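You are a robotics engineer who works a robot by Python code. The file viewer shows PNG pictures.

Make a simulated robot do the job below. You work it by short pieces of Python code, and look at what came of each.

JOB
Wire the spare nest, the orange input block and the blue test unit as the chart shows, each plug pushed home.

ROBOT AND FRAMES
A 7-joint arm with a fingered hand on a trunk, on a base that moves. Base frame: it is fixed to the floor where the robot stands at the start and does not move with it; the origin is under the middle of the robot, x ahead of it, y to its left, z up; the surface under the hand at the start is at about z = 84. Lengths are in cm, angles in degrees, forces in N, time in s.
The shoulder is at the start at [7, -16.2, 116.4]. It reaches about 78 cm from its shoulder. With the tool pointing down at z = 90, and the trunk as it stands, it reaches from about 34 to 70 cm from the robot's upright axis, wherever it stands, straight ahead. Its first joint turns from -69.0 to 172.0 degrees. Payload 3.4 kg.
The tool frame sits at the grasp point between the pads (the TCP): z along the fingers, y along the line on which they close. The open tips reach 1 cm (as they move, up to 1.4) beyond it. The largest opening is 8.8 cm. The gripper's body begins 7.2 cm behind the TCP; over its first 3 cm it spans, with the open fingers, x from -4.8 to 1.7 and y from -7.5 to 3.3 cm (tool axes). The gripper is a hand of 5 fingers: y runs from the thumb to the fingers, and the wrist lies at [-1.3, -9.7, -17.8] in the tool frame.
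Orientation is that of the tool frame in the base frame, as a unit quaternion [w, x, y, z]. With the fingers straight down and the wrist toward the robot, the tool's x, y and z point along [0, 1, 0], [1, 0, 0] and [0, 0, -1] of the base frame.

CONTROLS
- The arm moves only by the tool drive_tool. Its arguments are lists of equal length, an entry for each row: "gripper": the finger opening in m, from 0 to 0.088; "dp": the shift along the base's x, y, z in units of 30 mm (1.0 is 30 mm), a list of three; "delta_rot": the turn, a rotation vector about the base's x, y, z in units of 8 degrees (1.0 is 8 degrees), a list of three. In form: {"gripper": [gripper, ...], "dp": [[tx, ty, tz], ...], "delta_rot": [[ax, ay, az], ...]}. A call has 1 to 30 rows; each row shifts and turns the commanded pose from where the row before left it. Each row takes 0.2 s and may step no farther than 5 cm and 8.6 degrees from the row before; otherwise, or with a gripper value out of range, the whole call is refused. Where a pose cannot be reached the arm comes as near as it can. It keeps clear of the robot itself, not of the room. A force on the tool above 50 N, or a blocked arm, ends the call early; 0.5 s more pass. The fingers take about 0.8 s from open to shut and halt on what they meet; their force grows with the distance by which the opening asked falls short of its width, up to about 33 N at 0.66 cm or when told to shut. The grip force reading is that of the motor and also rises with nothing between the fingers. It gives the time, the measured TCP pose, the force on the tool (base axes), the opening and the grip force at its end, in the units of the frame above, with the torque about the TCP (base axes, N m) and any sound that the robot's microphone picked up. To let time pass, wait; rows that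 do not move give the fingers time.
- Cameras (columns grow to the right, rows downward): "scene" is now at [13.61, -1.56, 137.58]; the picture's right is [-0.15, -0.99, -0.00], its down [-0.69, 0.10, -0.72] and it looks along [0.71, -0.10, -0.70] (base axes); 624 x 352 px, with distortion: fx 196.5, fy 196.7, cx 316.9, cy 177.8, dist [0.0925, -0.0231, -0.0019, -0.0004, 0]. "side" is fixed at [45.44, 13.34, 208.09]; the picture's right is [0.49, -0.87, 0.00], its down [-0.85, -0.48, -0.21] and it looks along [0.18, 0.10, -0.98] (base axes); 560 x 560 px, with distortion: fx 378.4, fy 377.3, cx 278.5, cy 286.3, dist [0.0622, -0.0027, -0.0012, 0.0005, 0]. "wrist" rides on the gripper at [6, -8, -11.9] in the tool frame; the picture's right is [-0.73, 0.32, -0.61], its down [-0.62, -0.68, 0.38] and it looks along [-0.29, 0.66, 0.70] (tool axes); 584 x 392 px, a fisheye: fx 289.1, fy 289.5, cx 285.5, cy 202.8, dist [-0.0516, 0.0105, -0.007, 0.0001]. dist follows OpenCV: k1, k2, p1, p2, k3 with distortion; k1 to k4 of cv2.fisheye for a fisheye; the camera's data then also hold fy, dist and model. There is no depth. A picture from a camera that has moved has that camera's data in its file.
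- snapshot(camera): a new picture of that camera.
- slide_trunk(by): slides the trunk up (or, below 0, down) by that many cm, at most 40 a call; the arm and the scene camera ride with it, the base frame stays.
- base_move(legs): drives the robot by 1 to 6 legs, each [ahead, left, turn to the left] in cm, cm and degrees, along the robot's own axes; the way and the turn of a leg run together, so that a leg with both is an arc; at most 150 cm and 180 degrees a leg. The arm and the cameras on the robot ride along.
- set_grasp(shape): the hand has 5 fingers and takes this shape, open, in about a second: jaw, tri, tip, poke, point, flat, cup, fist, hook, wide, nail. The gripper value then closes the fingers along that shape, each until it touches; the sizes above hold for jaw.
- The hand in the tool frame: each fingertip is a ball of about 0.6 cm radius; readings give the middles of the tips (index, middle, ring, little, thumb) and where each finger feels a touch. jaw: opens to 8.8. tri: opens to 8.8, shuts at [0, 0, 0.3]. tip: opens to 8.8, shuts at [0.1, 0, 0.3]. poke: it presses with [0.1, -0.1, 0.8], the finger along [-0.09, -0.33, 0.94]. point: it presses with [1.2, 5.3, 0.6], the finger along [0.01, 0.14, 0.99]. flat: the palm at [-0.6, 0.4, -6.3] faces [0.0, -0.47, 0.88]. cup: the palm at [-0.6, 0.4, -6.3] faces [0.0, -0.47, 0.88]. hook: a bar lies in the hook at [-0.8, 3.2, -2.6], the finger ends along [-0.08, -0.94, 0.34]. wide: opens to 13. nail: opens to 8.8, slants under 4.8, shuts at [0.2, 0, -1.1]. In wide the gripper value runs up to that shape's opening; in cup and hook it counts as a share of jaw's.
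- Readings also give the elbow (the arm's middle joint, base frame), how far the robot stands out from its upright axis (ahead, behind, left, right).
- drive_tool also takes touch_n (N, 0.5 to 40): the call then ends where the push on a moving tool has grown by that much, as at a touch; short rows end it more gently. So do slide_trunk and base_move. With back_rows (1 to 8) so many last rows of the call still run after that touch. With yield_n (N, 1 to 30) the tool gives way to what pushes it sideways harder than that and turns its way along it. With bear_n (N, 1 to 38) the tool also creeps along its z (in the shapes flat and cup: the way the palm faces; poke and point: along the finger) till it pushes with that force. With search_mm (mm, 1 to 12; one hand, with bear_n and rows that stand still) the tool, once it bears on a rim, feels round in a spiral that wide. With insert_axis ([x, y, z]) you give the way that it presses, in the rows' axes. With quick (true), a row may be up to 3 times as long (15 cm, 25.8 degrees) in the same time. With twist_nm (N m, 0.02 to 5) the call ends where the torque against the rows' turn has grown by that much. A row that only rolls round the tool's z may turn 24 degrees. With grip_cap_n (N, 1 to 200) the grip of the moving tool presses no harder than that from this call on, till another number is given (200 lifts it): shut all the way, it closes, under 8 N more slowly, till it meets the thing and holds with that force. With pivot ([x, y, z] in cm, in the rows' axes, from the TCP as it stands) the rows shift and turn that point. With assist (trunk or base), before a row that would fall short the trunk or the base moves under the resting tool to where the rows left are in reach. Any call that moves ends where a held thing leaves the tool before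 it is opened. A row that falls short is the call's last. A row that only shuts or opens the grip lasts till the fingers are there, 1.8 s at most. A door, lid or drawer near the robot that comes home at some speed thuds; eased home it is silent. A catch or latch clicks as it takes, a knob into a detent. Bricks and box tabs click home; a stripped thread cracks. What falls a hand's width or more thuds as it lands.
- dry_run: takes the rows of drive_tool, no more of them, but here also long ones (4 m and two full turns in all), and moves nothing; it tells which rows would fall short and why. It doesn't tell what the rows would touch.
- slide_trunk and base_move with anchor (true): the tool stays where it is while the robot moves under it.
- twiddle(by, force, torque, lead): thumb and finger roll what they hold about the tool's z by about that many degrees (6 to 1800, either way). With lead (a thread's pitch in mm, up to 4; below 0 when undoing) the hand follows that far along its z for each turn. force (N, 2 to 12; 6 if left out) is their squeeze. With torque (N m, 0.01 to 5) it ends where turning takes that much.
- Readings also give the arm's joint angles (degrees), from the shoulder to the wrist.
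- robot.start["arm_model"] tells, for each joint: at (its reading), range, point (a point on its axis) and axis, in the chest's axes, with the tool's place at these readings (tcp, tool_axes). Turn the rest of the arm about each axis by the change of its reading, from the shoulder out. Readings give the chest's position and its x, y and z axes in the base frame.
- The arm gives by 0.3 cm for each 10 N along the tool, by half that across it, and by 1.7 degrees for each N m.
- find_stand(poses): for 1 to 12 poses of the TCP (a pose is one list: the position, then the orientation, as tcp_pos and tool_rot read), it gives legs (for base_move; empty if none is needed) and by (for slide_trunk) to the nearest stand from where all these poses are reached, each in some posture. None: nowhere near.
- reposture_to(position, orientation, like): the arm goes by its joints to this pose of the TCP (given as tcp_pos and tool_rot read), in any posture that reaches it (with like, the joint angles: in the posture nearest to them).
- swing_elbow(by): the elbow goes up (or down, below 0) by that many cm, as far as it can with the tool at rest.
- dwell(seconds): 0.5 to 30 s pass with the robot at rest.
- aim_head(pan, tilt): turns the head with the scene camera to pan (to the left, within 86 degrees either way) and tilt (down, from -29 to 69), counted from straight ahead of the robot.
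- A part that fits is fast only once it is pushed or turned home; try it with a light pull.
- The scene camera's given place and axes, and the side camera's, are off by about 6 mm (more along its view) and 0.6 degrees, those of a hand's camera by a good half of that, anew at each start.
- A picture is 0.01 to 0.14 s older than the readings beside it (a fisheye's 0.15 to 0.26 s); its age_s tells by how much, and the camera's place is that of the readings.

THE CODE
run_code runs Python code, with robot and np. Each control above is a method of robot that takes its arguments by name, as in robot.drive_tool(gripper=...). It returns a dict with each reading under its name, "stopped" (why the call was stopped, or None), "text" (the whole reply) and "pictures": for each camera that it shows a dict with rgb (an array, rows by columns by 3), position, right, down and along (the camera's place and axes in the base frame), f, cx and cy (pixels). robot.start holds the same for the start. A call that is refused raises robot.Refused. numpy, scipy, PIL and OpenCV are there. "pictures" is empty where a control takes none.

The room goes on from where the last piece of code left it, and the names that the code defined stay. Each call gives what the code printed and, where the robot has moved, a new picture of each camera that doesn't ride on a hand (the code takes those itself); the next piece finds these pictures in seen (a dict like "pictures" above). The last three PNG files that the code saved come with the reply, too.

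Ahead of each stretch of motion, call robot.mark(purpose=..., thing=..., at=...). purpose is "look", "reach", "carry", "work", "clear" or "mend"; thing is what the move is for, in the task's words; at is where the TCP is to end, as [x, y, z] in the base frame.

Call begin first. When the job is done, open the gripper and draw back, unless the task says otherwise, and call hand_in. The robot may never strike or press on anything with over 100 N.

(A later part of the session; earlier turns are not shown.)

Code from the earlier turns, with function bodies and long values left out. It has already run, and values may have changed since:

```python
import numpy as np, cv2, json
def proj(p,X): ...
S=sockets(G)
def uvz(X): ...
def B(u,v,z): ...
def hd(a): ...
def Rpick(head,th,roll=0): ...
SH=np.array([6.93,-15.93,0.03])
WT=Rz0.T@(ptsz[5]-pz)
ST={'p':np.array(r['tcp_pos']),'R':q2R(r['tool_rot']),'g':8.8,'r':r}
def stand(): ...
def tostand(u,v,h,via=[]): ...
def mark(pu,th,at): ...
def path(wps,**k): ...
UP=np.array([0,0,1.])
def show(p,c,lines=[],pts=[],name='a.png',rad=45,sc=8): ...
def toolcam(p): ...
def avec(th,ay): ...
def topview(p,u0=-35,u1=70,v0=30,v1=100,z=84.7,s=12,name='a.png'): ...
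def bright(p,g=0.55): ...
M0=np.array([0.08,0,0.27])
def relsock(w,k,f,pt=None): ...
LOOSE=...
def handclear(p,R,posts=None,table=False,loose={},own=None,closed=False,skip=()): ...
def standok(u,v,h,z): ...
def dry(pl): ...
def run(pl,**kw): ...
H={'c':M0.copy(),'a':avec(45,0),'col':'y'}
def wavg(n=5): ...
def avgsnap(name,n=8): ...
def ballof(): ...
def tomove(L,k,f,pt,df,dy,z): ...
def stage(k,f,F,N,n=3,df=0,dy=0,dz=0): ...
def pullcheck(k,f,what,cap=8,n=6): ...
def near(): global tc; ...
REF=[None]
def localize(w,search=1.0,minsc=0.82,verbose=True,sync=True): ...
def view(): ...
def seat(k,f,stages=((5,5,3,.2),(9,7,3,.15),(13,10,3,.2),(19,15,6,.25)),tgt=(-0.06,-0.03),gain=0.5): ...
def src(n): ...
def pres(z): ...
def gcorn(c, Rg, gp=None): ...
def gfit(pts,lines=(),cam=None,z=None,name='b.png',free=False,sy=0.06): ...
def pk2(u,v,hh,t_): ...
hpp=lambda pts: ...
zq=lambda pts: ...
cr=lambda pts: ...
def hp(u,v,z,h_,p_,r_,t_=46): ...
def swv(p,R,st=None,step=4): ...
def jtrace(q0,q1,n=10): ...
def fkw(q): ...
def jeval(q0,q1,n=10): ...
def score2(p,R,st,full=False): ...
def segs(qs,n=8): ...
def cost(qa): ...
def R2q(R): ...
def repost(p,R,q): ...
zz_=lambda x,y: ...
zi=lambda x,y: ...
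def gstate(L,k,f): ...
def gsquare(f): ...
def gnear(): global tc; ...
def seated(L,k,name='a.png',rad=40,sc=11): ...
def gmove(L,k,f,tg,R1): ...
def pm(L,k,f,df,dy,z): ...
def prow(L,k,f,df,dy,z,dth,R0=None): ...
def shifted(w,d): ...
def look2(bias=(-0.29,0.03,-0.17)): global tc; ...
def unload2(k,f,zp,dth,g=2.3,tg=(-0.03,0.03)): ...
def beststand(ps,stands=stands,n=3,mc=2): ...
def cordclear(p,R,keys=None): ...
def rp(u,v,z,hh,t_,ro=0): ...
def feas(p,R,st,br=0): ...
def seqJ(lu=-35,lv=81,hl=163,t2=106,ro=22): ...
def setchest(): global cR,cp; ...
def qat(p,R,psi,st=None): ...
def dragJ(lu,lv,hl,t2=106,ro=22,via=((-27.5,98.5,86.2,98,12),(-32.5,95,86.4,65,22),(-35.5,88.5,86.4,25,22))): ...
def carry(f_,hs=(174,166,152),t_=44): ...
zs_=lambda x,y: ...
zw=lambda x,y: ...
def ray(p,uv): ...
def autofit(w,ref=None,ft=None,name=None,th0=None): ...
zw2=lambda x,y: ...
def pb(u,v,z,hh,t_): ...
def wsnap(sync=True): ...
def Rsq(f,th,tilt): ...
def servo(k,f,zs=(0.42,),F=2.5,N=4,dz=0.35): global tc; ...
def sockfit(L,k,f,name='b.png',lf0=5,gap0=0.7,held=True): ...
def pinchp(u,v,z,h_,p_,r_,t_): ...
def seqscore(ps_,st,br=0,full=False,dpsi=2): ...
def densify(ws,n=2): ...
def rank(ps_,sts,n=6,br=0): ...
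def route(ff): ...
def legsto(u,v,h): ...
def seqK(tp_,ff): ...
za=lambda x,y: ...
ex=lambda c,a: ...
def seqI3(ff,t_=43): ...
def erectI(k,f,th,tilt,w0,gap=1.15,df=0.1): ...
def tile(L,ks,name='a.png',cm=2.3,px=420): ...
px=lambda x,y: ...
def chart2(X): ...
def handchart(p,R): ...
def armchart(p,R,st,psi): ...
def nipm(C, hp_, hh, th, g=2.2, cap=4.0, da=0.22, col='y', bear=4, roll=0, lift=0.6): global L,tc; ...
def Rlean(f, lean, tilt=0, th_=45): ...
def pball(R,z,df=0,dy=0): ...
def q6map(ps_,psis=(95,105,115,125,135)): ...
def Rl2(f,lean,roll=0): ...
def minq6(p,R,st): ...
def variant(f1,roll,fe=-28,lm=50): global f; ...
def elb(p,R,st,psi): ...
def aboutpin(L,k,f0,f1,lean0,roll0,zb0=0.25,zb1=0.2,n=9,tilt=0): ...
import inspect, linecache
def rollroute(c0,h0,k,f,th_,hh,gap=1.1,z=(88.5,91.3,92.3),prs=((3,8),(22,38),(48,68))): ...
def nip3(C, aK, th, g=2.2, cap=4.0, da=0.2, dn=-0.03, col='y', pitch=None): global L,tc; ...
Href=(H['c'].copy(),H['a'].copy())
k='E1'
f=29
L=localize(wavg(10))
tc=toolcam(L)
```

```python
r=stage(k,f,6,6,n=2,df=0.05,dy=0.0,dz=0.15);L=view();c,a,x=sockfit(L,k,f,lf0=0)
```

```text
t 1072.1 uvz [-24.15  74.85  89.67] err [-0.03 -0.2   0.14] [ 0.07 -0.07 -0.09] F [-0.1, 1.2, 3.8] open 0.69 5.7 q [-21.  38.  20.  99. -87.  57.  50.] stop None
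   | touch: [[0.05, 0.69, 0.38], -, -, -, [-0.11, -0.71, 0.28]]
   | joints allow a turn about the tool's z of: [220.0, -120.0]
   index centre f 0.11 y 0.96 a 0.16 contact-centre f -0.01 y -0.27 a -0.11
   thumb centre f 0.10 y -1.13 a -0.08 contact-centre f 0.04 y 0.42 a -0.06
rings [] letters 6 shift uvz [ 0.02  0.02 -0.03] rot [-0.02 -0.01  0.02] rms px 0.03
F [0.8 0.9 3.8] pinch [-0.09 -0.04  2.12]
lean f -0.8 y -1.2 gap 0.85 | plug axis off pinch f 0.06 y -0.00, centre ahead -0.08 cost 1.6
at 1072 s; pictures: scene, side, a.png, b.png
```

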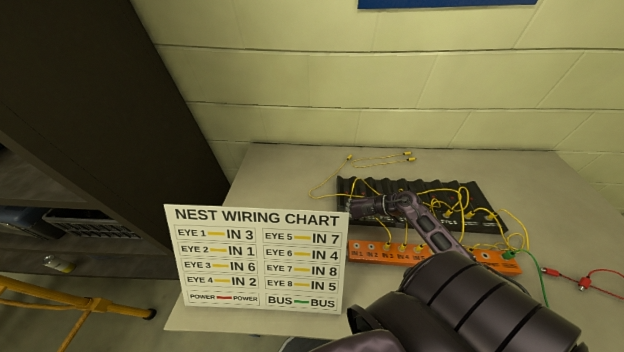

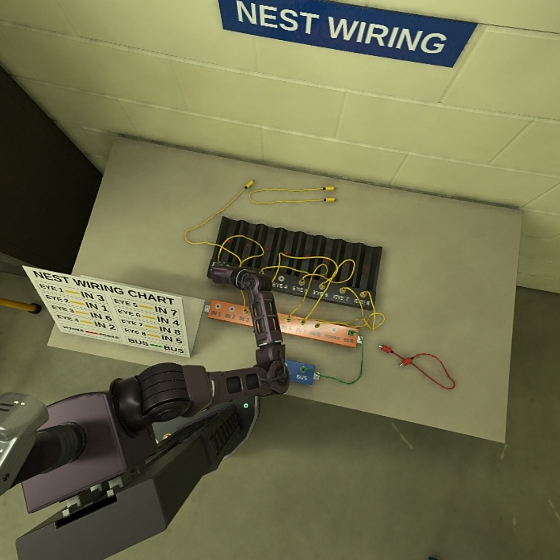

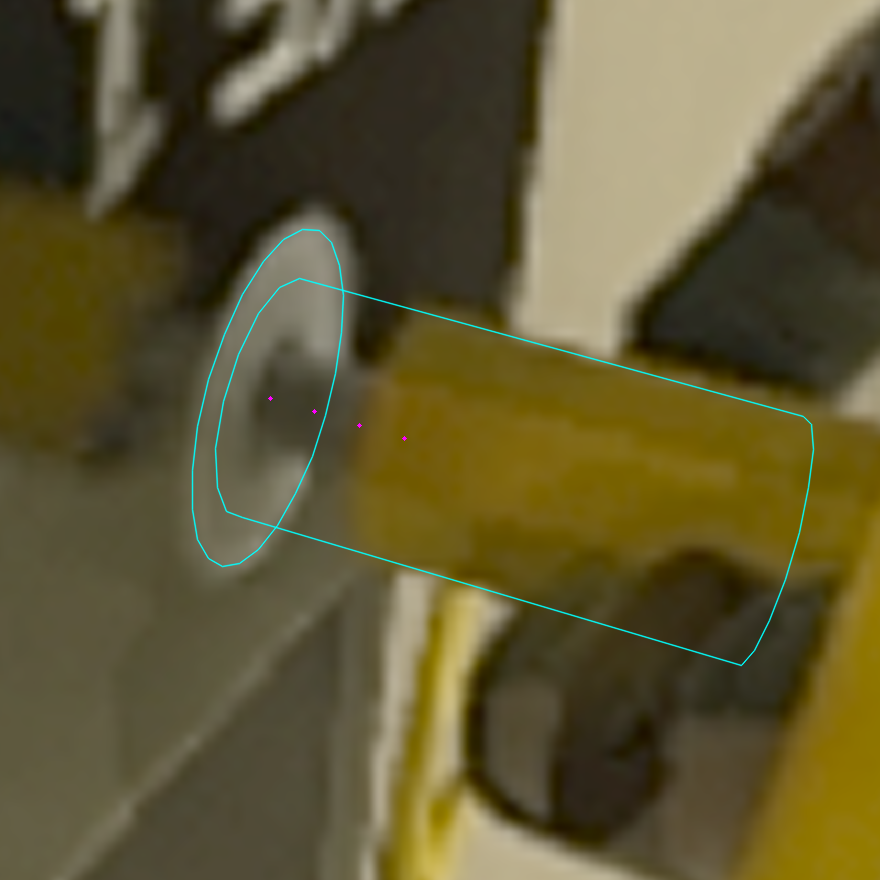

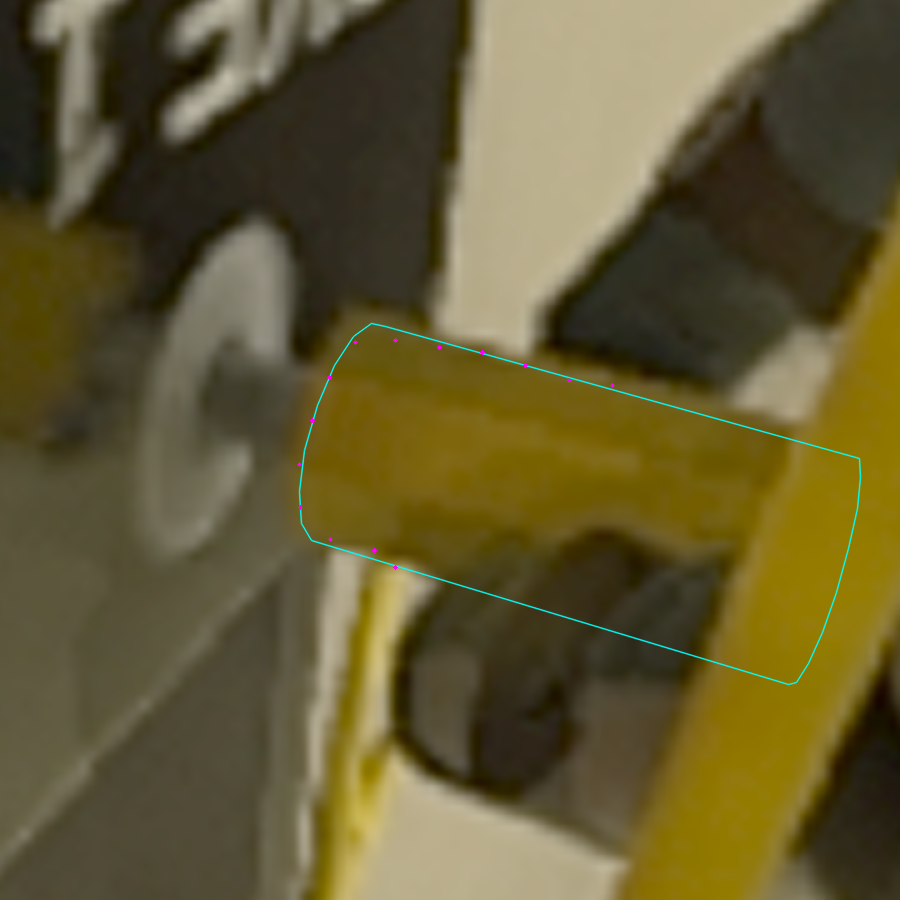

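```python
ok,L=seat(k,f,stages=((9,7.8,3,.22),(13,10,3,.25),(19,14,5,.25)),tgt=(-0.02,0.04));print(ok)
c,a,x=sockfit(L,k,f,lf0=0,gap0=0.3)
```

```text
t 1072.9 uvz [-24.17  74.98  89.53] err [ 0.13 -0.19  0.19] [ 0.16 -0.16 -0.03] F [0.6, 1.5, 6.5] open 0.54 8.0 q [-21.  38.  20.  98. -87.  57.  50.] stop None
   | mean force: [-0.48, 0.84, 6.59]
   | touch: [[0.04, 0.69, 0.38], -, -, -, [-0.11, -0.58, 0.34]]
   | joints allow a turn about the tool's z of: [220.0, -120.0]
   index centre f 0.11 y 0.96 a 0.16 contact-centre f 0.00 y -0.27 a -0.12
   thumb centre f 0.15 y -1.01 a -0.14 contact-centre f 0.03 y 0.43 a 0.04
rings [] letters 6 shift uvz [ 0.02 -0.   -0.13] rot [-0.01 -0.01  0.  ] rms px 0.03
F [0.27 0.93 6.59] pinch [0.02 0.04 1.93]
t 1073.7 uvz [-24.19  74.75  89.43] err [-0.13 -0.24  0.33] [-0.29  0.12 -0.06] F [-0.1, 1.0, 10.4] open 0.44 10.5 q [-21.  38.  20.  98. -87.  56.  50.] stop None
   | mean force: [0.04, 0.68, 10.39]
   | touch: [[0.04, 0.83, 0.37], -, -, -, [-0.15, -0.64, 0.3]]
   | joints allow a turn about the tool's z of: [220.0, -120.0]
   index centre f 0.18 y 1.11 a 0.00 contact-centre f -0.08 y -0.28 a 0.03
   thumb centre f 0.17 y -0.95 a -0.20 contact-centre f 0.01 y 0.31 a 0.05
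rings [] letters 6 shift uvz [ 0.02  0.07 -0.11] rot [ 0.1   0.02 -0.12] rms px 0.05
F [ 0.52  0.44 10.39] pinch [0.   0.16 1.83]
t 1075.1 uvz [-24.    74.89  88.83] err [ 0.07 -0.33 -0.05] [ 0.2  -0.17  0.17] F [-0.6, 1.0, 16.3] open 0.54 14.0 q [-20.  37.  20.  96. -86.  56.  48.] stop None
   | mean force: [-0.08, 0.67, 13.13]
   | touch: [[-0.04, 0.74, 0.34], -, -, -, [-0.19, -0.62, 0.22]]
   | joints allow a turn about the tool's z of: [220.0, -120.0]
   | heard: snap
   index centre f 0.18 y 1.11 a 0.00 contact-centre f -0.05 y -0.37 a -0.05
   thumb centre f 0.14 y -1.01 a -0.25 contact-centre f 0.00 y 0.39 a 0.01
rings [] letters 6 shift uvz [-0.03 -0.04 -0.08] rot [-0.03 -0.01 -0.05] rms px 0.07
F [ 0.43  0.52 13.13] pinch [-0.03  0.07  1.28]
SNAP
True
lean f 2.2 y 3.7 gap 0.08 | plug axis off pinch f 0.08 y 0.01, centre ahead -0.15 cost 6.2
at 1075 s; pictures: scene, side, a.png, b.png
```

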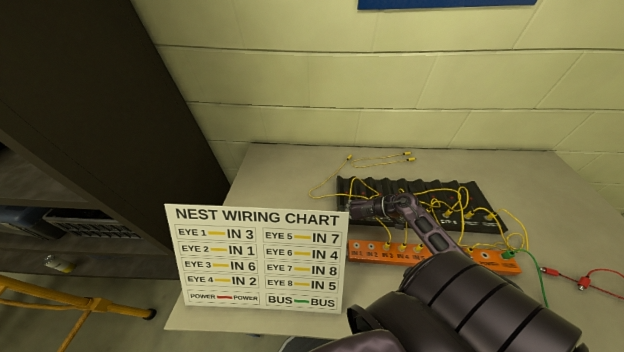

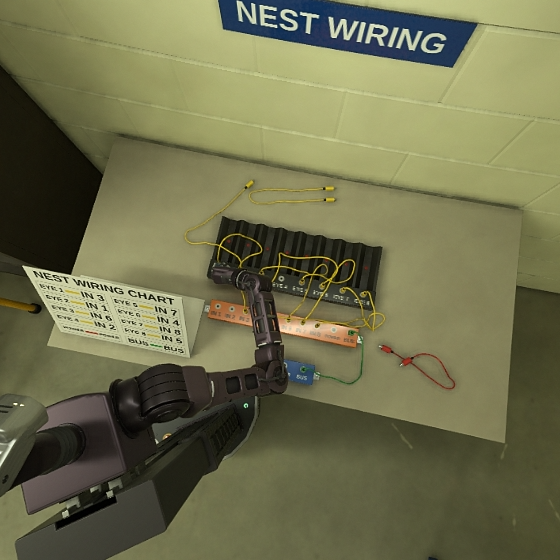

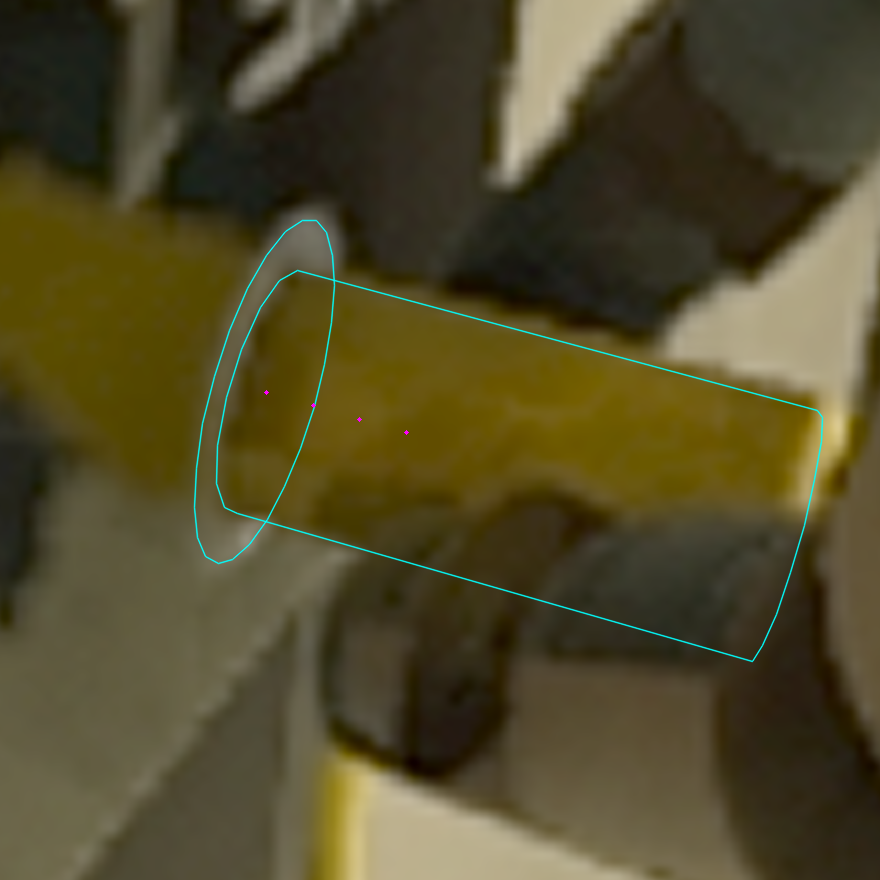

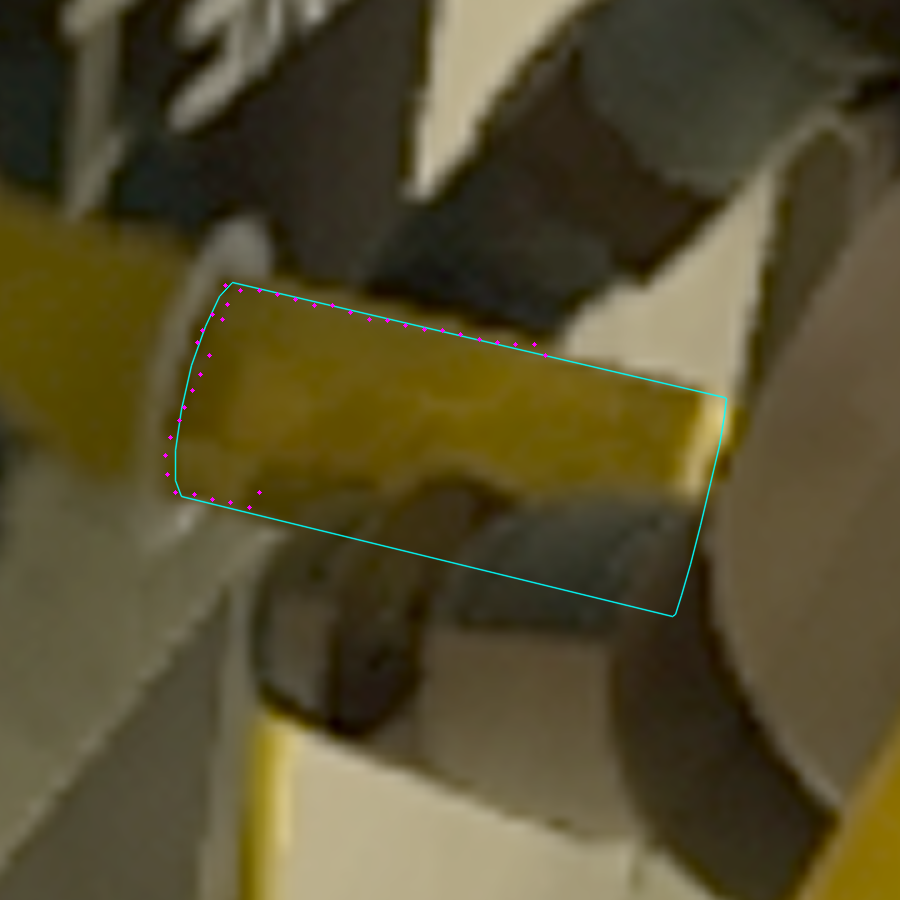

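```python
L=pullcheck(k,f,'EYE1',cap=9,n=5);L=view()
```

```text
t 1076.4 uvz [-24.04  74.96  89.7 ] err [ 0.13 -0.25  0.41] [-0.6   0.58 -0.01] F [0.4, -0.8, -3.7] open 0.46 8.9 q [-21.  38.  20.  99. -87.  56.  51.] stop None
   | mean force: [0.85, 0.21, -3.7]
   | touch: [[0.06, 0.72, 0.31], -, -, -, [0.46, -0.75, 0.32]]
   | joints allow a turn about the tool's z of: [210.0, -120.0]
   index centre f 0.02 y 0.82 a 0.04 contact-centre f 0.03 y -0.10 a -0.03
   thumb centre f -0.25 y -0.95 a 0.32 contact-centre f 0.03 y 0.20 a -0.01
pull F [0.4, -0.8, -3.7] pinch [-0.19 -0.11  1.94]
rings [] letters 6 shift uvz [ 0.05  0.06 -0.11] rot [ 0.02 -0.   -0.02] rms px 0.03
F [ 0.74 -0.47 -3.7 ] pinch [-0.19 -0.11  1.94]
at 1076 s; pictures: scene, side, a.png
```

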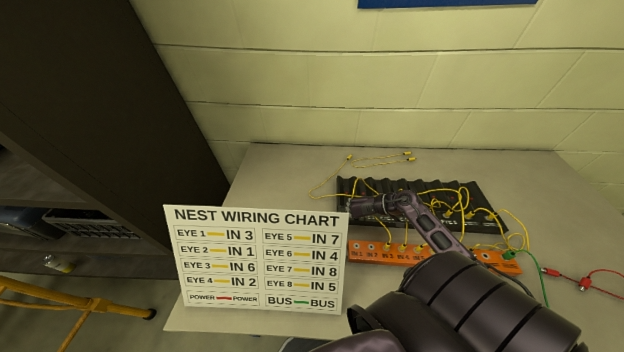

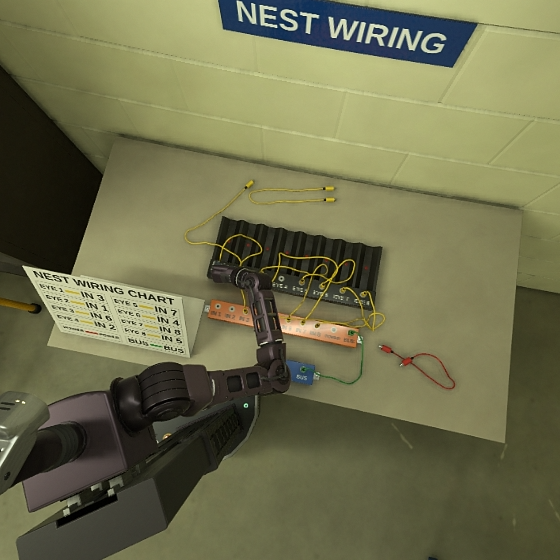

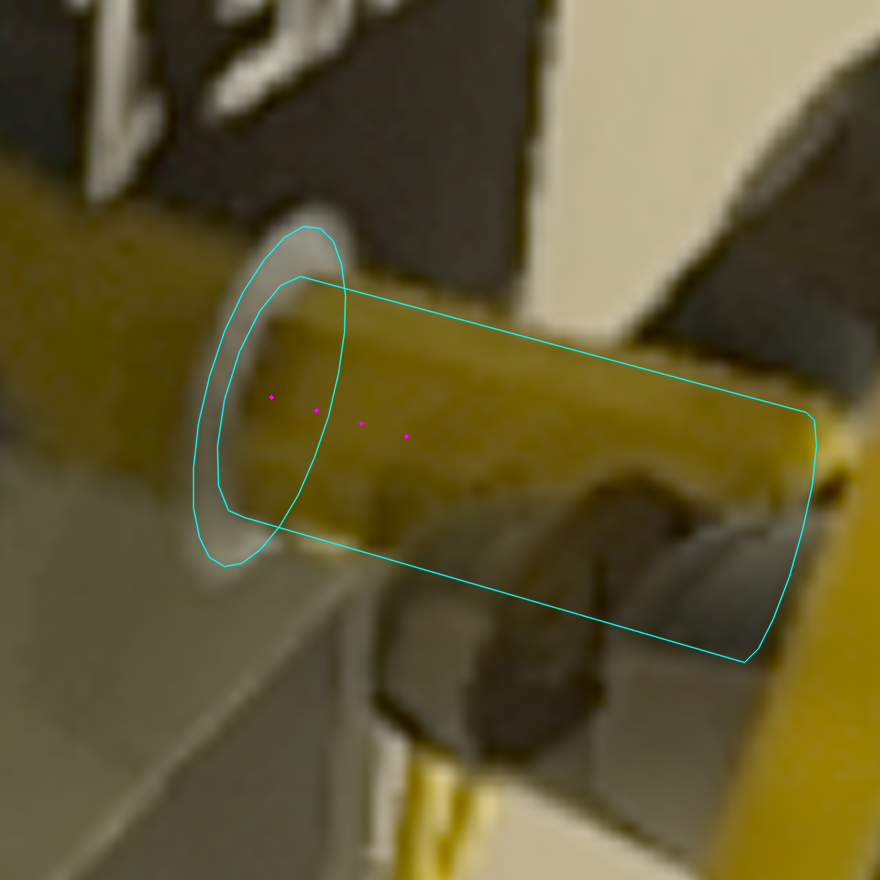

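```python
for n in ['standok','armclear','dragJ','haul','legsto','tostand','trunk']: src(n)
print(LOOSE, SH)
sd=avgsnap('side',4);topview(sd,-60,15,55,115,z=85,s=14,name='a.png')
def reachset(u,v,z,t_,stt,psimax=140):
    out=[]
    for hh in range(-90,271,15):
        R=Rpick(hh,t_);p=B(u,v,z)-R@M0;ok=[]
        for br in (0,1):
            F_=[x for x in feas(p,R,stt,br) if x[0]<=psimax and min(armchart(p,R,stt,x[0])[:2])>1.5 and x[1][3]>15]
            if F_: ok.append(br)
        if ok and handchart(p,R)[0]>1.5: out.append(hh)
    return out
for stt in ((-30.5,23.3,33.6,128),(-6,34,30,126),(-6,34,30,134),(-15,30,15,134)):
    print(stt,standok(*stt[:3]) if 1 else '')
    for (u,v,z) in ((-22.1,107,84.7),(-34,85,90),(-34,70,84.7)):
        for t_ in (46,75,90,106): 
            o=reachset(u,v,z,t_,stt);print('  ',(u,v),t_,(o[0],o[-1],len(o)) if o else None,end='')
        print()
```

```text
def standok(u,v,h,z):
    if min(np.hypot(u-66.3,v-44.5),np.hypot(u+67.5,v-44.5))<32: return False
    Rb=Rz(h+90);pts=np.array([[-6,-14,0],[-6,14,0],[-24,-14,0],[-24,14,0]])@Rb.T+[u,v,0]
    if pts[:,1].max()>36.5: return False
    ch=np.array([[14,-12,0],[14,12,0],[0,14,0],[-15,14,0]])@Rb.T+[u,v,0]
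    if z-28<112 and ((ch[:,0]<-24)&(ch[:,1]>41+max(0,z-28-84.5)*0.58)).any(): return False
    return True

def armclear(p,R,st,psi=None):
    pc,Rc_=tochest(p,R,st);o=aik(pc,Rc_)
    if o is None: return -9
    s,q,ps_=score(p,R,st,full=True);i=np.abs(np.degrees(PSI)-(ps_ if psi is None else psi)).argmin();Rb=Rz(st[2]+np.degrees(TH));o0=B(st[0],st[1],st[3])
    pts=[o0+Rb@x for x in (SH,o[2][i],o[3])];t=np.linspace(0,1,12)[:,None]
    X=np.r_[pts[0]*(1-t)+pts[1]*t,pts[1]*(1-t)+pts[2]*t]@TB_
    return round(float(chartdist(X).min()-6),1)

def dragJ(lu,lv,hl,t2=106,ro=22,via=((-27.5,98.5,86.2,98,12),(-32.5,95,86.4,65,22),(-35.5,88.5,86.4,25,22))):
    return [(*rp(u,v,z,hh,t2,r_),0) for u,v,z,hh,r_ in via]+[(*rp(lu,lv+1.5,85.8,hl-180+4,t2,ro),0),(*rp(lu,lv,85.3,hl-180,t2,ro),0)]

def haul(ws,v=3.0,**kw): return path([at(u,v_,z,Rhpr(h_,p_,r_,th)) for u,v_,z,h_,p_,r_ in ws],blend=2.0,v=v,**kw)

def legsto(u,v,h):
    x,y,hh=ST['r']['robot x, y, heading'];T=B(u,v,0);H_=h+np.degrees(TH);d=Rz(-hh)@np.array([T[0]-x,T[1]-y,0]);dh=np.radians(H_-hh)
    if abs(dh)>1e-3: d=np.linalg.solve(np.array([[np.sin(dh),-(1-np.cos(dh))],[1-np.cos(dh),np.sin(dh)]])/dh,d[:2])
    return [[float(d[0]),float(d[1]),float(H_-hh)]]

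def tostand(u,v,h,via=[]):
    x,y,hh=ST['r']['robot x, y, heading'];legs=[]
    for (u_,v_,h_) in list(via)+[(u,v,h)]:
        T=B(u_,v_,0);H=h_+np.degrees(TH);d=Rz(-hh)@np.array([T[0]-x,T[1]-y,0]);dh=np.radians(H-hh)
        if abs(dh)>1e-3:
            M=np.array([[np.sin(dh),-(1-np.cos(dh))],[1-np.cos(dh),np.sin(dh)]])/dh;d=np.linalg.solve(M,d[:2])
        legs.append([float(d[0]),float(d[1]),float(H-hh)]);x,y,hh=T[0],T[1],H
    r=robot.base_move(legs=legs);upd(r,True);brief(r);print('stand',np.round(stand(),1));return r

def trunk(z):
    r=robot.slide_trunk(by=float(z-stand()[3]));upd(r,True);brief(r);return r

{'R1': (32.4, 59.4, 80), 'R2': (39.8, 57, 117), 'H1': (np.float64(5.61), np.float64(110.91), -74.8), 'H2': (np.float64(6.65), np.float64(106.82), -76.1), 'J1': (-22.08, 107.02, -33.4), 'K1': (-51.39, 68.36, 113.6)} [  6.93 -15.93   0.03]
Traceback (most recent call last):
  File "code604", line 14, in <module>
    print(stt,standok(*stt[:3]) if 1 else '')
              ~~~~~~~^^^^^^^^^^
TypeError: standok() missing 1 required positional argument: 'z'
at 1076 s; pictures: a.png
```

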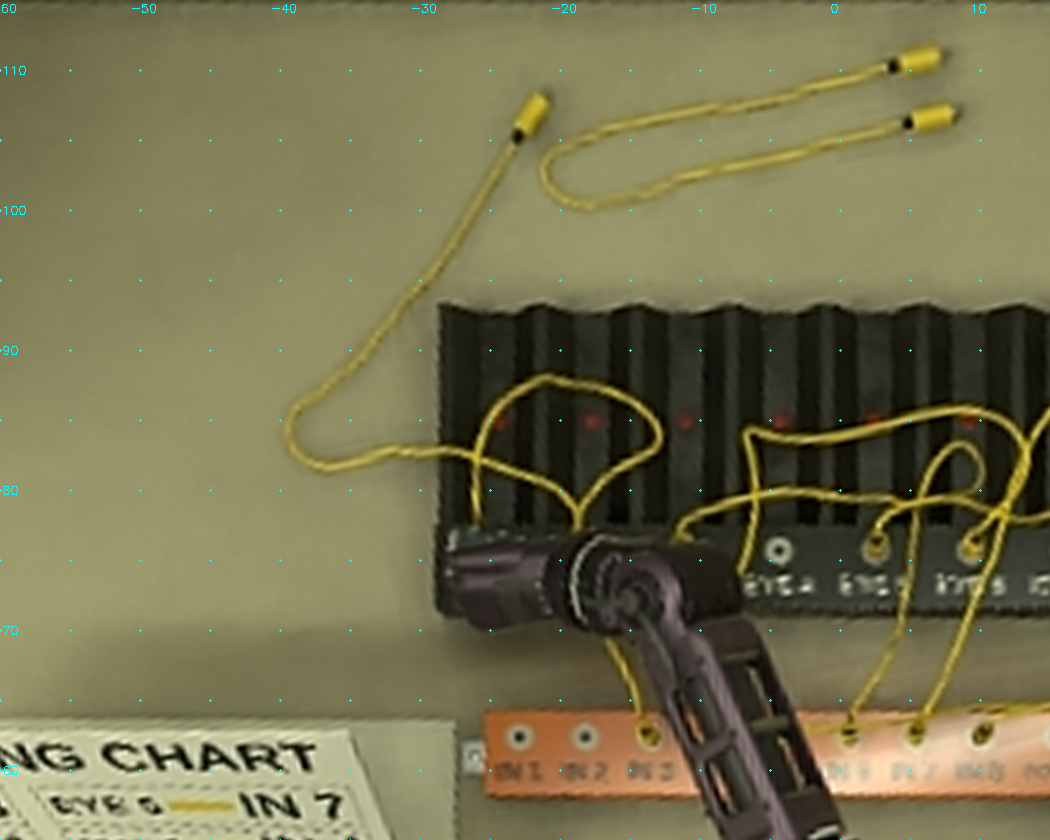

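```python
LOOSE.pop('K1');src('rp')
def rng(o):
    if not o: return '-'
    s=[];a=o[0]
    for x,y in zip(o,o[1:]+[None]):
        if y!=x+15: s.append('%d..%d'%(a,x));a=y
    return ','.join(s)
for stt in ((-30.5,23.3,33.6,128),(-6,34,30,126),(-6,34,30,134),(-18,33,30,130),(-20,34,50,128),(-15,30,5,134)):
    print(stt,standok(*stt))
    for (u,v,z) in ((-22.1,107,84.7),(-34,92,84.7),(-34,80,88),(-34,70,84.7)):
        print('  ',(u,v),' | '.join('%d: %s'%(t_,rng(reachset(u,v,z,t_,stt))) for t_ in (46,70,90,106)))
```

```text
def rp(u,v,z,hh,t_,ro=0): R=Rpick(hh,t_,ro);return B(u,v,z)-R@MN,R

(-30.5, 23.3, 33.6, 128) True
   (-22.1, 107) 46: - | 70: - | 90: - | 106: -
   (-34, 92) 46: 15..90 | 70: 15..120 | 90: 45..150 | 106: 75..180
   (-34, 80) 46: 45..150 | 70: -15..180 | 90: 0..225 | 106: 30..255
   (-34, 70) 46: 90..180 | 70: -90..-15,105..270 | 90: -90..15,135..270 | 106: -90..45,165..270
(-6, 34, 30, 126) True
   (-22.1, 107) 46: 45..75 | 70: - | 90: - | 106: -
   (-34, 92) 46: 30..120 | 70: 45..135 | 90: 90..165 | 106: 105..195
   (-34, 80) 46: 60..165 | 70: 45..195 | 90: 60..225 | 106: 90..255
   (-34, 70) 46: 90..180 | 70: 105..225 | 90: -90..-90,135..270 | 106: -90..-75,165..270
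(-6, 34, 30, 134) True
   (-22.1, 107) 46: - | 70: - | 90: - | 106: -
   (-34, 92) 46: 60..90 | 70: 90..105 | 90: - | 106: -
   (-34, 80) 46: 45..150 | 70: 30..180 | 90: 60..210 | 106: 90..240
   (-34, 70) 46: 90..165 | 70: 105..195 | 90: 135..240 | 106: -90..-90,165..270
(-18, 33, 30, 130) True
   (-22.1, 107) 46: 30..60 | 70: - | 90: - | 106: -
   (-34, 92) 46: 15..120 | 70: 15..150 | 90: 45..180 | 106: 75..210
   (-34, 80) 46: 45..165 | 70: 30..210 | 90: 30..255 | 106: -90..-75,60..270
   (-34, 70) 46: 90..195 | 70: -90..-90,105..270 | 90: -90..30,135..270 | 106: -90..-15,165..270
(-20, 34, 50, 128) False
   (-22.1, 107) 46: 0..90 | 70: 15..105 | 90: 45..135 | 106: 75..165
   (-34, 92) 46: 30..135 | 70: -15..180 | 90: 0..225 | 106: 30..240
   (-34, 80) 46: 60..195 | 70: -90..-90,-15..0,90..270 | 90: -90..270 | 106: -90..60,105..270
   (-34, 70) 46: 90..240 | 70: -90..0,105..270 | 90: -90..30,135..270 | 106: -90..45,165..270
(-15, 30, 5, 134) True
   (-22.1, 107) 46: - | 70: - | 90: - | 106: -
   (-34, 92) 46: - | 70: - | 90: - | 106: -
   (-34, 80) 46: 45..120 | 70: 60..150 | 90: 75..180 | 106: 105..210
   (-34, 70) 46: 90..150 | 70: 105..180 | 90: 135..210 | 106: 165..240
at 1076 s; pictures: none, as the robot has not moved
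```

```python
def towJ(t2,ro=20):
    return [rp(-22.08,107.02,84.75,146.6,t2,0),rp(-24,101,87,112,t2,ro*0.5),rp(-29,92,89,62,t2,ro),rp(-33,83,90,20,t2,ro),rp(-34.5,75,87.5,-5,t2,ro),rp(-34.5,71,85.3,-15,t2,ro)]
import itertools,time
t0=time.time()
sts=[s for s in itertools.product(range(-36,1,6),(24,27,30,33,36),(0,10,20,30,40,50,60),(116,120,124,128)) if standok(*s)];print(len(sts))
for t2,ro in ((106,20),(116,20),(106,0),(116,35)):
    ps=densify(towJ(t2,ro),2)
    ok=[s for s in sts if feas(*ps[0],s,0) or feas(*ps[0],s,1)]
    res=sorted(((round(seqscore(ps,s,br),1),s,br) for s in ok for br in (0,1)),reverse=True)[:4]
    print(t2,ro,len(ok),res,time.time()-t0)
```

```text
627
106 20 36 [(-1.7, (-12, 30, 40, 116), 0), (-1.7, (-18, 33, 20, 116), 0), (-1.9, (-12, 33, 30, 120), 0), (-2.3, (-24, 33, 20, 116), 0)] 0.7102806568145752
116 20 90 [(4.9, (-30, 36, 20, 120), 1), (4.7, (-24, 36, 20, 128), 0), (3.6, (-24, 36, 20, 124), 1), (3.6, (-24, 36, 20, 124), 0)] 1.722222089767456
106 0 36 [(-13.5, (-24, 33, 30, 116), 0), (-14.3, (-24, 36, 20, 120), 0), (-17.5, (-24, 33, 30, 120), 0), (-20, (-6, 36, 20, 116), 1)] 2.159536600112915
116 35 90 [(5.7, (-30, 36, 20, 120), 1), (3.6, (-24, 33, 30, 124), 0), (3.5, (-24, 36, 20, 124), 1), (3.3, (-24, 36, 20, 124), 0)] 2.854278564453125
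at 1076 s; pictures: none, as the robot has not moved
```

```python
def seqI1(f_,h0=172,hh=188,c0=(-34,70,84.7),t_=48):
    R=Rpick(h0,t_);return [(B(*c0)-R@M0,R)]+rollroute(B(*c0),h0,'I1',f_,t_,hh,z=(88.3,91.3,92.6),prs=((10,12),(28,42),(50,70)))+[(S['I1']+[0,0,1.2]-Rsq(f_,t_,0)@M0,Rsq(f_,t_,0))]
for f_ in (85,95):
    ws=seqI1(f_);print(f_,[(handchart(p,R)[0],handclear(p,R,closed=True),cordclear(p,R)) for p,R in ws])
ps=densify(seqI1(92),3);pt=densify(towJ(116,25),2)
res=[]
for s in itertools.product(range(-33,-5,3),(30,32,34,35),(10,15,20,25,30,35,40)):
    a=max([(seqscore(pt,s+(z,),br),z,br) for z in (118,121,124,127) for br in (0,1) if standok(*s,z)] or [(-99,)])
    if a[0]<0: continue
    b=max([(seqscore(ps,s+(z,),br),z,br) for z in (120,124,128,132,136) for br in (0,1) if standok(*s,z)])
    res.append((round(min(a[0],b[0]),1),s,np.round(a,1).tolist(),np.round(b,1).tolist()))
for x in sorted(res,reverse=True)[:10]: print(x)
print('present',[seqscore(ps,stand(),br) for br in (0,1)])
```

```text
85 [(7.1, (0.6, 'flange/17'), [('J', 'flange', 0.1)]), (6.5, (2.4, 'flange/17'), []), (7.7, (3.0, 'ipip/7'), []), (8.8, (3.2, 'itip/7'), [('D', 'cam', -1.6)]), (10.0, (3.4, 'ttip/0'), [('D', 'cam', -0.9)]), (9.6, (1.8, 'itip/0'), [('D', 'cam', -0.4)]), (10.0, (0.5, 'itip/0'), [])]
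95 [(7.1, (0.6, 'flange/17'), [('J', 'flange', 0.1)]), (6.5, (2.2, 'flange/17'), []), (7.8, (3.1, 'ipip/7'), []), (9.2, (3.3, 'itip/7'), [('D', 'cam', -0.1)]), (10.3, (1.6, 'cam/12'), []), (9.8, (1.8, 'itip/0'), []), (10.3, (0.5, 'itip/0'), [('K', 'flange', 0.5)])]
(6.6, (-27, 35, 25), [6.6, 124.0, 1.0], [20.2, 128.0, 1.0])
(6.0, (-24, 34, 30), [6.0, 124.0, 1.0], [23.2, 124.0, 1.0])
(5.7, (-24, 35, 25), [5.7, 127.0, 1.0], [24.3, 128.0, 1.0])
(5.6, (-24, 34, 25), [5.6, 127.0, 0.0], [23.0, 124.0, 1.0])
(5.5, (-27, 34, 30), [5.5, 124.0, 1.0], [19.6, 128.0, 1.0])
(4.9, (-24, 35, 20), [4.9, 127.0, 0.0], [24.0, 124.0, 1.0])
(4.8, (-21, 35, 25), [4.8, 127.0, 1.0], [27.1, 128.0, 1.0])
(4.8, (-21, 34, 30), [4.8, 127.0, 1.0], [26.2, 128.0, 1.0])
(4.6, (-18, 32, 40), [4.6, 127.0, 0.0], [26.7, 128.0, 1.0])
(4.5, (-27, 34, 20), [4.5, 124.0, 0.0], [18.4, 124.0, 1.0])
present [-20, -4.198487953644781]
at 1076 s; pictures: none, as the robot has not moved
```

```python
def towJ(t2,ro=20):
    return [rp(-22.08,107.02,84.75,146.6,t2,0),rp(-24.5,101,87,114,t2,ro*0.5),rp(-30.5,92,89,64,t2,ro),rp(-35,83,89.5,22,t2,ro),rp(-37,76,87.5,-4,t2,ro),rp(-37,72,85.3,-15,t2,ro)]
S1=(-24,34,30,124)
for t2,ro in ((116,25),(120,30),(124,30)):
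    pt=densify(towJ(t2,ro),2)
    for br in (1,0):
        m,o=seqscore(pt,S1,br,True);print(t2,ro,br,round(m,1))
        if br==1 or m>3:
            for (p,R),(psi,q) in list(zip(pt,o))[::2]: print('   ',psi,q,armchart(p,R,S1,psi),handchart(p,R),handclear(p,R,closed=True),uvz(p+R@WT).round())
```

```text
116 25 1 4.9
    125 [81, 43, -132, 55, -118, 7, -159] (13.5, 23.2, [-9.0, 78.0, 118.0]) (32.9, 'cam') (5.3, 'cam/3') [-18.  96. 102.]
    125 [89, 35, -133, 67, -116, 47, -130] (12.9, 21.8, [-13.0, 79.0, 121.0]) (28.6, 'cam') (6.0, 'tip/3') [-28.  93. 106.]
    135 [91, 19, -139, 53, -74, 73, -107] (10.7, 18.4, [-21.0, 78.0, 122.0]) (28.1, 'ttip') (2.3, 'itip/3') [-37.  94. 108.]
    135 [95, 20, -139, 69, -59, 74, -61] (11.7, 19.3, [-21.0, 78.0, 125.0]) (20.0, 'ttip') (4.9, 'ipip/3') [-39.  89. 109.]
    135 [96, 22, -140, 85, -53, 61, -29] (12.1, 17.3, [-20.0, 78.0, 125.0]) (12.9, 'itip') (4.0, 'ipip/2') [-38.  83. 107.]
    135 [95, 23, -141, 94, -56, 51, -13] (12.0, 14.7, [-19.0, 78.0, 124.0]) (8.1, 'lpip') (3.2, 'imcp/2') [-37.  79. 105.]
116 25 0 4.9
    110 [73, 46, -113, 55, 67, -13, 3] (13.5, 23.4, [-7.0, 77.0, 116.0]) (32.9, 'cam') (5.3, 'cam/3') [-18.  96. 102.]
    115 [84, 38, -121, 67, 59, -52, 47] (12.9, 21.7, [-12.0, 79.0, 120.0]) (28.6, 'cam') (6.0, 'tip/3') [-28.  93. 106.]
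    135 [91, 19, -139, 53, 106, -73, 73] (10.7, 18.4, [-21.0, 78.0, 122.0]) (28.1, 'ttip') (2.3, 'itip/3') [-37.  94. 108.]
    135 [95, 20, -139, 69, 121, -74, 119] (11.7, 19.3, [-21.0, 78.0, 125.0]) (20.0, 'ttip') (4.9, 'ipip/3') [-39.  89. 109.]
    135 [96, 22, -140, 85, 127, -61, 151] (12.1, 17.3, [-20.0, 78.0, 125.0]) (12.9, 'itip') (4.0, 'ipip/2') [-38.  83. 107.]
    135 [95, 23, -141, 94, 124, -51, 167] (12.0, 14.7, [-19.0, 78.0, 124.0]) (8.1, 'lpip') (3.2, 'imcp/2') [-37.  79. 105.]
120 30 1 3.4
    115 [76, 46, -120, 58, -139, 14, -150] (13.6, 23.5, [-7.0, 77.0, 117.0]) (32.1, 'cam') (4.5, 'cam/3') [-18.  95. 101.]
    120 [85, 34, -126, 64, -118, 53, -136] (12.4, 21.1, [-13.0, 79.0, 120.0]) (28.4, 'cam') (6.0, 'tip/3') [-30.  93. 105.]
    140 [88, 15, -142, 41, -64, 76, -120] (9.2, 16.4, [-23.0, 77.0, 121.0]) (28.2, 'ttip') (2.2, 'itip/3') [-38.  95. 108.]
    135 [94, 20, -139, 65, -54, 75, -70] (11.5, 19.3, [-21.0, 78.0, 124.0]) (20.1, 'ttip') (4.6, 'ipip/3') [-38.  90. 108.]
    135 [96, 24, -141, 85, -49, 59, -38] (12.4, 17.9, [-19.0, 79.0, 125.0]) (12.8, 'itip') (3.8, 'ipip/2') [-37.  84. 106.]
    135 [95, 25, -142, 94, -52, 47, -22] (12.3, 15.3, [-18.0, 79.0, 124.0]) (8.3, 'itip') (2.7, 'imcp/2') [-35.  80. 104.]
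120 30 0 3.4
    110 [73, 47, -113, 58, 44, -15, 23] (13.6, 23.5, [-7.0, 77.0, 116.0]) (32.1, 'cam') (4.5, 'cam/3') [-18.  95. 101.]
    120 [85, 34, -126, 64, 62, -53, 44] (12.4, 21.1, [-13.0, 79.0, 120.0]) (28.4, 'cam') (6.0, 'tip/3') [-30.  93. 105.]
    140 [88, 15, -142, 41, 116, -76, 60] (9.2, 16.4, [-23.0, 77.0, 121.0]) (28.2, 'ttip') (2.2, 'itip/3') [-38.  95. 108.]
    135 [94, 20, -139, 65, 126, -75, 110] (11.5, 19.3, [-21.0, 78.0, 124.0]) (20.1, 'ttip') (4.6, 'ipip/3') [-38.  90. 108.]
    135 [96, 24, -141, 85, 131, -59, 142] (12.4, 17.9, [-19.0, 79.0, 125.0]) (12.8, 'itip') (3.8, 'ipip/2') [-37.  84. 106.]
    135 [95, 25, -142, 94, 128, -47, 158] (12.3, 15.3, [-18.0, 79.0, 124.0]) (8.3, 'itip') (2.7, 'imcp/2') [-35.  80. 104.]
124 30 1 -0.2
    105 [69, 48, -106, 61, -149, 20, -151] (13.6, 23.4, [-6.0, 77.0, 115.0]) (31.4, 'cam') (3.6, 'cam/3') [-19.  94. 100.]
    125 [87, 32, -131, 64, -118, 54, -133] (12.2, 20.5, [-15.0, 79.0, 120.0]) (27.7, 'cam') (5.8, 'tmcp/3') [-31.  93. 105.]
    145 [85, 11, -146, 33, -60, 80, -126] (8.0, 14.7, [-25.0, 76.0, 119.0]) (28.2, 'ttip') (2.2, 'itip/3') [-39.  96. 107.]
    140 [93, 17, -143, 59, -48, 78, -77] (10.8, 18.5, [-22.0, 78.0, 123.0]) (20.1, 'ttip') (4.6, 'ipip/3') [-39.  91. 108.]
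    140 [97, 21, -145, 81, -40, 60, -47] (12.0, 18.1, [-20.0, 78.0, 125.0]) (12.8, 'itip') (3.9, 'ipip/2') [-37.  85. 106.]
    140 [96, 22, -146, 91, -42, 47, -34] (12.1, 15.9, [-19.0, 78.0, 125.0]) (8.3, 'itip') (2.7, 'imcp/2') [-35.  81. 104.]
124 30 0 -0.2
at 1076 s; pictures: none, as the robot has not moved
```

```python
def towJ(t2,ro=20,e=-15):
    return [rp(-22.08,107.02,84.75,146.6,t2,0),rp(-27,98,86.8,132,t2,ro*0.3),rp(-32.5,88,88.5,100,t2,ro*0.8),rp(-35,81,89.5,58,t2,ro),rp(-36.5,76.5,88.5,18,t2,ro),rp(-37,72.5,85.3,e,t2,ro)]
res=[]
for t2,ro in ((110,20),(116,20),(116,30),(122,25)):
  pt=densify(towJ(t2,ro),2)
  for s in itertools.product(range(-30,-11,3),(30,32,34),(20,25,30,35,40),(118,121,124,127)):
    if not standok(*s): continue
    for br in (0,1):
        m=seqscore(pt,s,br)
        if m>3: res.append((round(m,1),s,br,t2,ro))
for x in sorted(res,reverse=True)[:10]: print(x)
for t2,ro in ((116,20),(116,30)):
  pt=densify(towJ(t2,ro),2)
  for br in (1,0):
    m,o=seqscore(pt,S1,br,True);print(t2,ro,br,round(m,1))
    for (p,R),(psi,q) in list(zip(pt,o))[::2]: print('   ',psi,q,armchart(p,R,S1,psi)[:2],handchart(p,R),handclear(p,R,closed=True),uvz(p+R@WT).round())
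```

```text
(9.1, (-24, 34, 30, 124), 1, 116, 30)
(8.9, (-21, 34, 30, 127), 1, 116, 30)
(8.6, (-21, 32, 35, 127), 0, 116, 30)
(8.6, (-24, 32, 30, 124), 0, 116, 30)
(8.5, (-24, 34, 30, 121), 1, 116, 30)
(8.4, (-21, 32, 40, 124), 1, 116, 30)
(8.4, (-24, 34, 20, 124), 0, 116, 30)
(8.4, (-27, 34, 30, 124), 1, 116, 30)
(8.3, (-21, 34, 25, 127), 0, 116, 30)
(8.3, (-27, 34, 20, 124), 0, 116, 30)
116 20 1 5.8
    125 [81, 43, -132, 55, -118, 7, -159] (13.5, 23.2) (32.9, 'cam') (5.3, 'cam/3') [-18.  96. 102.]
    120 [89, 43, -130, 85, -141, 43, -122] (14.0, 21.2) (23.3, 'cam') (3.0, 'tip/3') [-27.  88. 105.]
    130 [95, 24, -135, 87, -110, 67, -99] (12.2, 17.1) (18.9, 'wrist') (4.3, 'ttip/3') [-38.  82. 107.]
    135 [97, 16, -137, 82, -80, 75, -71] (11.4, 16.7) (17.1, 'ttip') (6.3, 'itip/3') [-42.  82. 109.]
    135 [96, 17, -137, 82, -62, 73, -41] (11.3, 16.6) (13.7, 'ttip') (5.5, 'ipip/2') [-42.  82. 108.]
    135 [93, 21, -140, 89, -53, 58, -14] (11.4, 15.2) (8.6, 'lpip') (3.6, 'ipip/2') [-38.  80. 104.]
116 20 0 5.8
    110 [73, 46, -113, 55, 67, -13, 3] (13.5, 23.4) (32.9, 'cam') (5.3, 'cam/3') [-18.  96. 102.]
    110 [81, 46, -117, 85, 37, -48, 50] (14.0, 21.1) (23.3, 'cam') (3.0, 'tip/3') [-27.  88. 105.]
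    130 [95, 24, -135, 87, 70, -67, 81] (12.2, 17.1) (18.9, 'wrist') (4.3, 'ttip/3') [-38.  82. 107.]
    135 [97, 16, -137, 82, 100, -75, 109] (11.4, 16.7) (17.1, 'ttip') (6.3, 'itip/3') [-42.  82. 109.]
    135 [96, 17, -137, 82, 118, -73, 139] (11.3, 16.6) (13.7, 'ttip') (5.5, 'ipip/2') [-42.  82. 108.]
    135 [93, 21, -140, 89, 127, -58, 166] (11.4, 15.2) (8.6, 'lpip') (3.6, 'ipip/2') [-38.  80. 104.]
116 30 1 9.1
    125 [81, 43, -132, 55, -118, 7, -159] (13.5, 23.2) (32.9, 'cam') (5.3, 'cam/3') [-18.  96. 102.]
    120 [89, 41, -130, 82, -135, 44, -127] (13.9, 21.3) (23.7, 'cam') (3.2, 'tip/3') [-27.  88. 105.]
    130 [94, 23, -134, 80, -99, 66, -111] (11.9, 18.3) (21.4, 'wrist') (4.3, 'itip/3') [-39.  85. 108.]
    135 [97, 19, -138, 78, -71, 70, -83] (11.8, 18.3) (17.4, 'ttip') (6.3, 'itip/3') [-41.  85. 109.]
    130 [95, 24, -135, 86, -63, 66, -46] (12.3, 17.5) (13.8, 'ttip') (4.9, 'ipip/3') [-38.  83. 108.]
    130 [93, 28, -137, 96, -62, 49, -12] (12.4, 14.8) (8.5, 'lpip') (2.8, 'imcp/2') [-35.  79. 105.]
116 30 0 5.0
    110 [73, 46, -113, 55, 67, -13, 3] (13.5, 23.4) (32.9, 'cam') (5.3, 'cam/3') [-18.  96. 102.]
    110 [82, 45, -117, 82, 43, -48, 45] (13.8, 21.2) (23.7, 'cam') (3.2, 'tip/3') [-27.  88. 105.]
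    130 [94, 23, -134, 80, 81, -66, 69] (11.9, 18.3) (21.4, 'wrist') (4.3, 'itip/3') [-39.  85. 108.]
    135 [97, 19, -138, 78, 109, -70, 97] (11.8, 18.3) (17.4, 'ttip') (6.3, 'itip/3') [-41.  85. 109.]
    130 [95, 24, -135, 86, 117, -66, 134] (12.3, 17.5) (13.8, 'ttip') (4.9, 'ipip/3') [-38.  83. 108.]
    135 [96, 25, -142, 96, 123, -46, 165] (12.4, 14.8) (8.5, 'lpip') (2.8, 'imcp/2') [-35.  79. 105.]
at 1076 s; pictures: none, as the robot has not moved
```

```python
def towJ(t2,ro=20,e=-15,h0=141,c=(-22.08,107.02,84.75)):
    return [rp(*c,h0,t2,0),rp(-27,98,86.8,128,t2,ro*0.3),rp(-32.5,88,88.5,100,t2,ro*0.8),rp(-35,81,89.5,58,t2,ro),rp(-36.5,76.5,88.5,18,t2,ro),rp(-37,72.5,85.3,e,t2,ro)]
pt=densify(towJ(119,32),2);m,o=seqscore(pt,S1,1,True);print(m,o[::2])
R=ST['R'];a0=ST['p']-[0,0,0.15]
R2_=Rsq(15,48,0);top=B(-23,74,104)-R2_@M0
pl=[(a0,R,2.6)]*2+path([(a0-hd(f)*0.9+[0,0,2.5],R,2.6),(a0-hd(f)*1.5+[0,0,7],R,2.6),(top,R2_,2.6)],p0=a0,R0=R,g0=2.6,blend=1.5)
print(len(pl),min(handchart(p,R_) for p,R_,_ in pl));assert dry(pl)
mark('clear','plug in socket EYE1',top);r=run(pl,grip_cap_n=4)
mark('reach','loose plug of the EYE2 lead',B(-22,107,90))
r=tostand(*S1[:3])
sd=avgsnap('side',4);topview(sd,-60,15,55,115,z=85,s=14,name='a.png')
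```

```text
8.099208546241405 [(115, [76, 45, -120, 58, -140, 18, -143]), (115, [84, 41, -123, 82, -137, 52, -129]), (130, [93, 22, -134, 77, -98, 68, -115]), (135, [96, 18, -138, 74, -69, 73, -89]), (130, [95, 24, -135, 83, -60, 67, -52]), (130, [93, 29, -138, 95, -59, 48, -19])]
9 (8.9, 'palm')
t 1079.2 uvz [-22.74  73.71 104.7 ] err [-0.07 -0.25  0.46] [-0.04 -0.07  0.24] F [-0.2, 0.0, 0.8] open 2.59 0.0 q [-33.  46.  40. 128. -99.  56.  94.] stop None
   | joints allow a turn about the tool's z of: [90.0, -160.0]
t 1080.9 uvz [-13.26  83.71 104.58] err [0. 0. 0.] [0. 0. 0.] F [0.4, -1.2, 0.1] open 2.59 0.1 q [-33.  46.  40. 128. -99.  56.  94.] stop None
stand [-24.   33.7  29.8 128.4]
at 1081 s; pictures: scene, side, a.png
```

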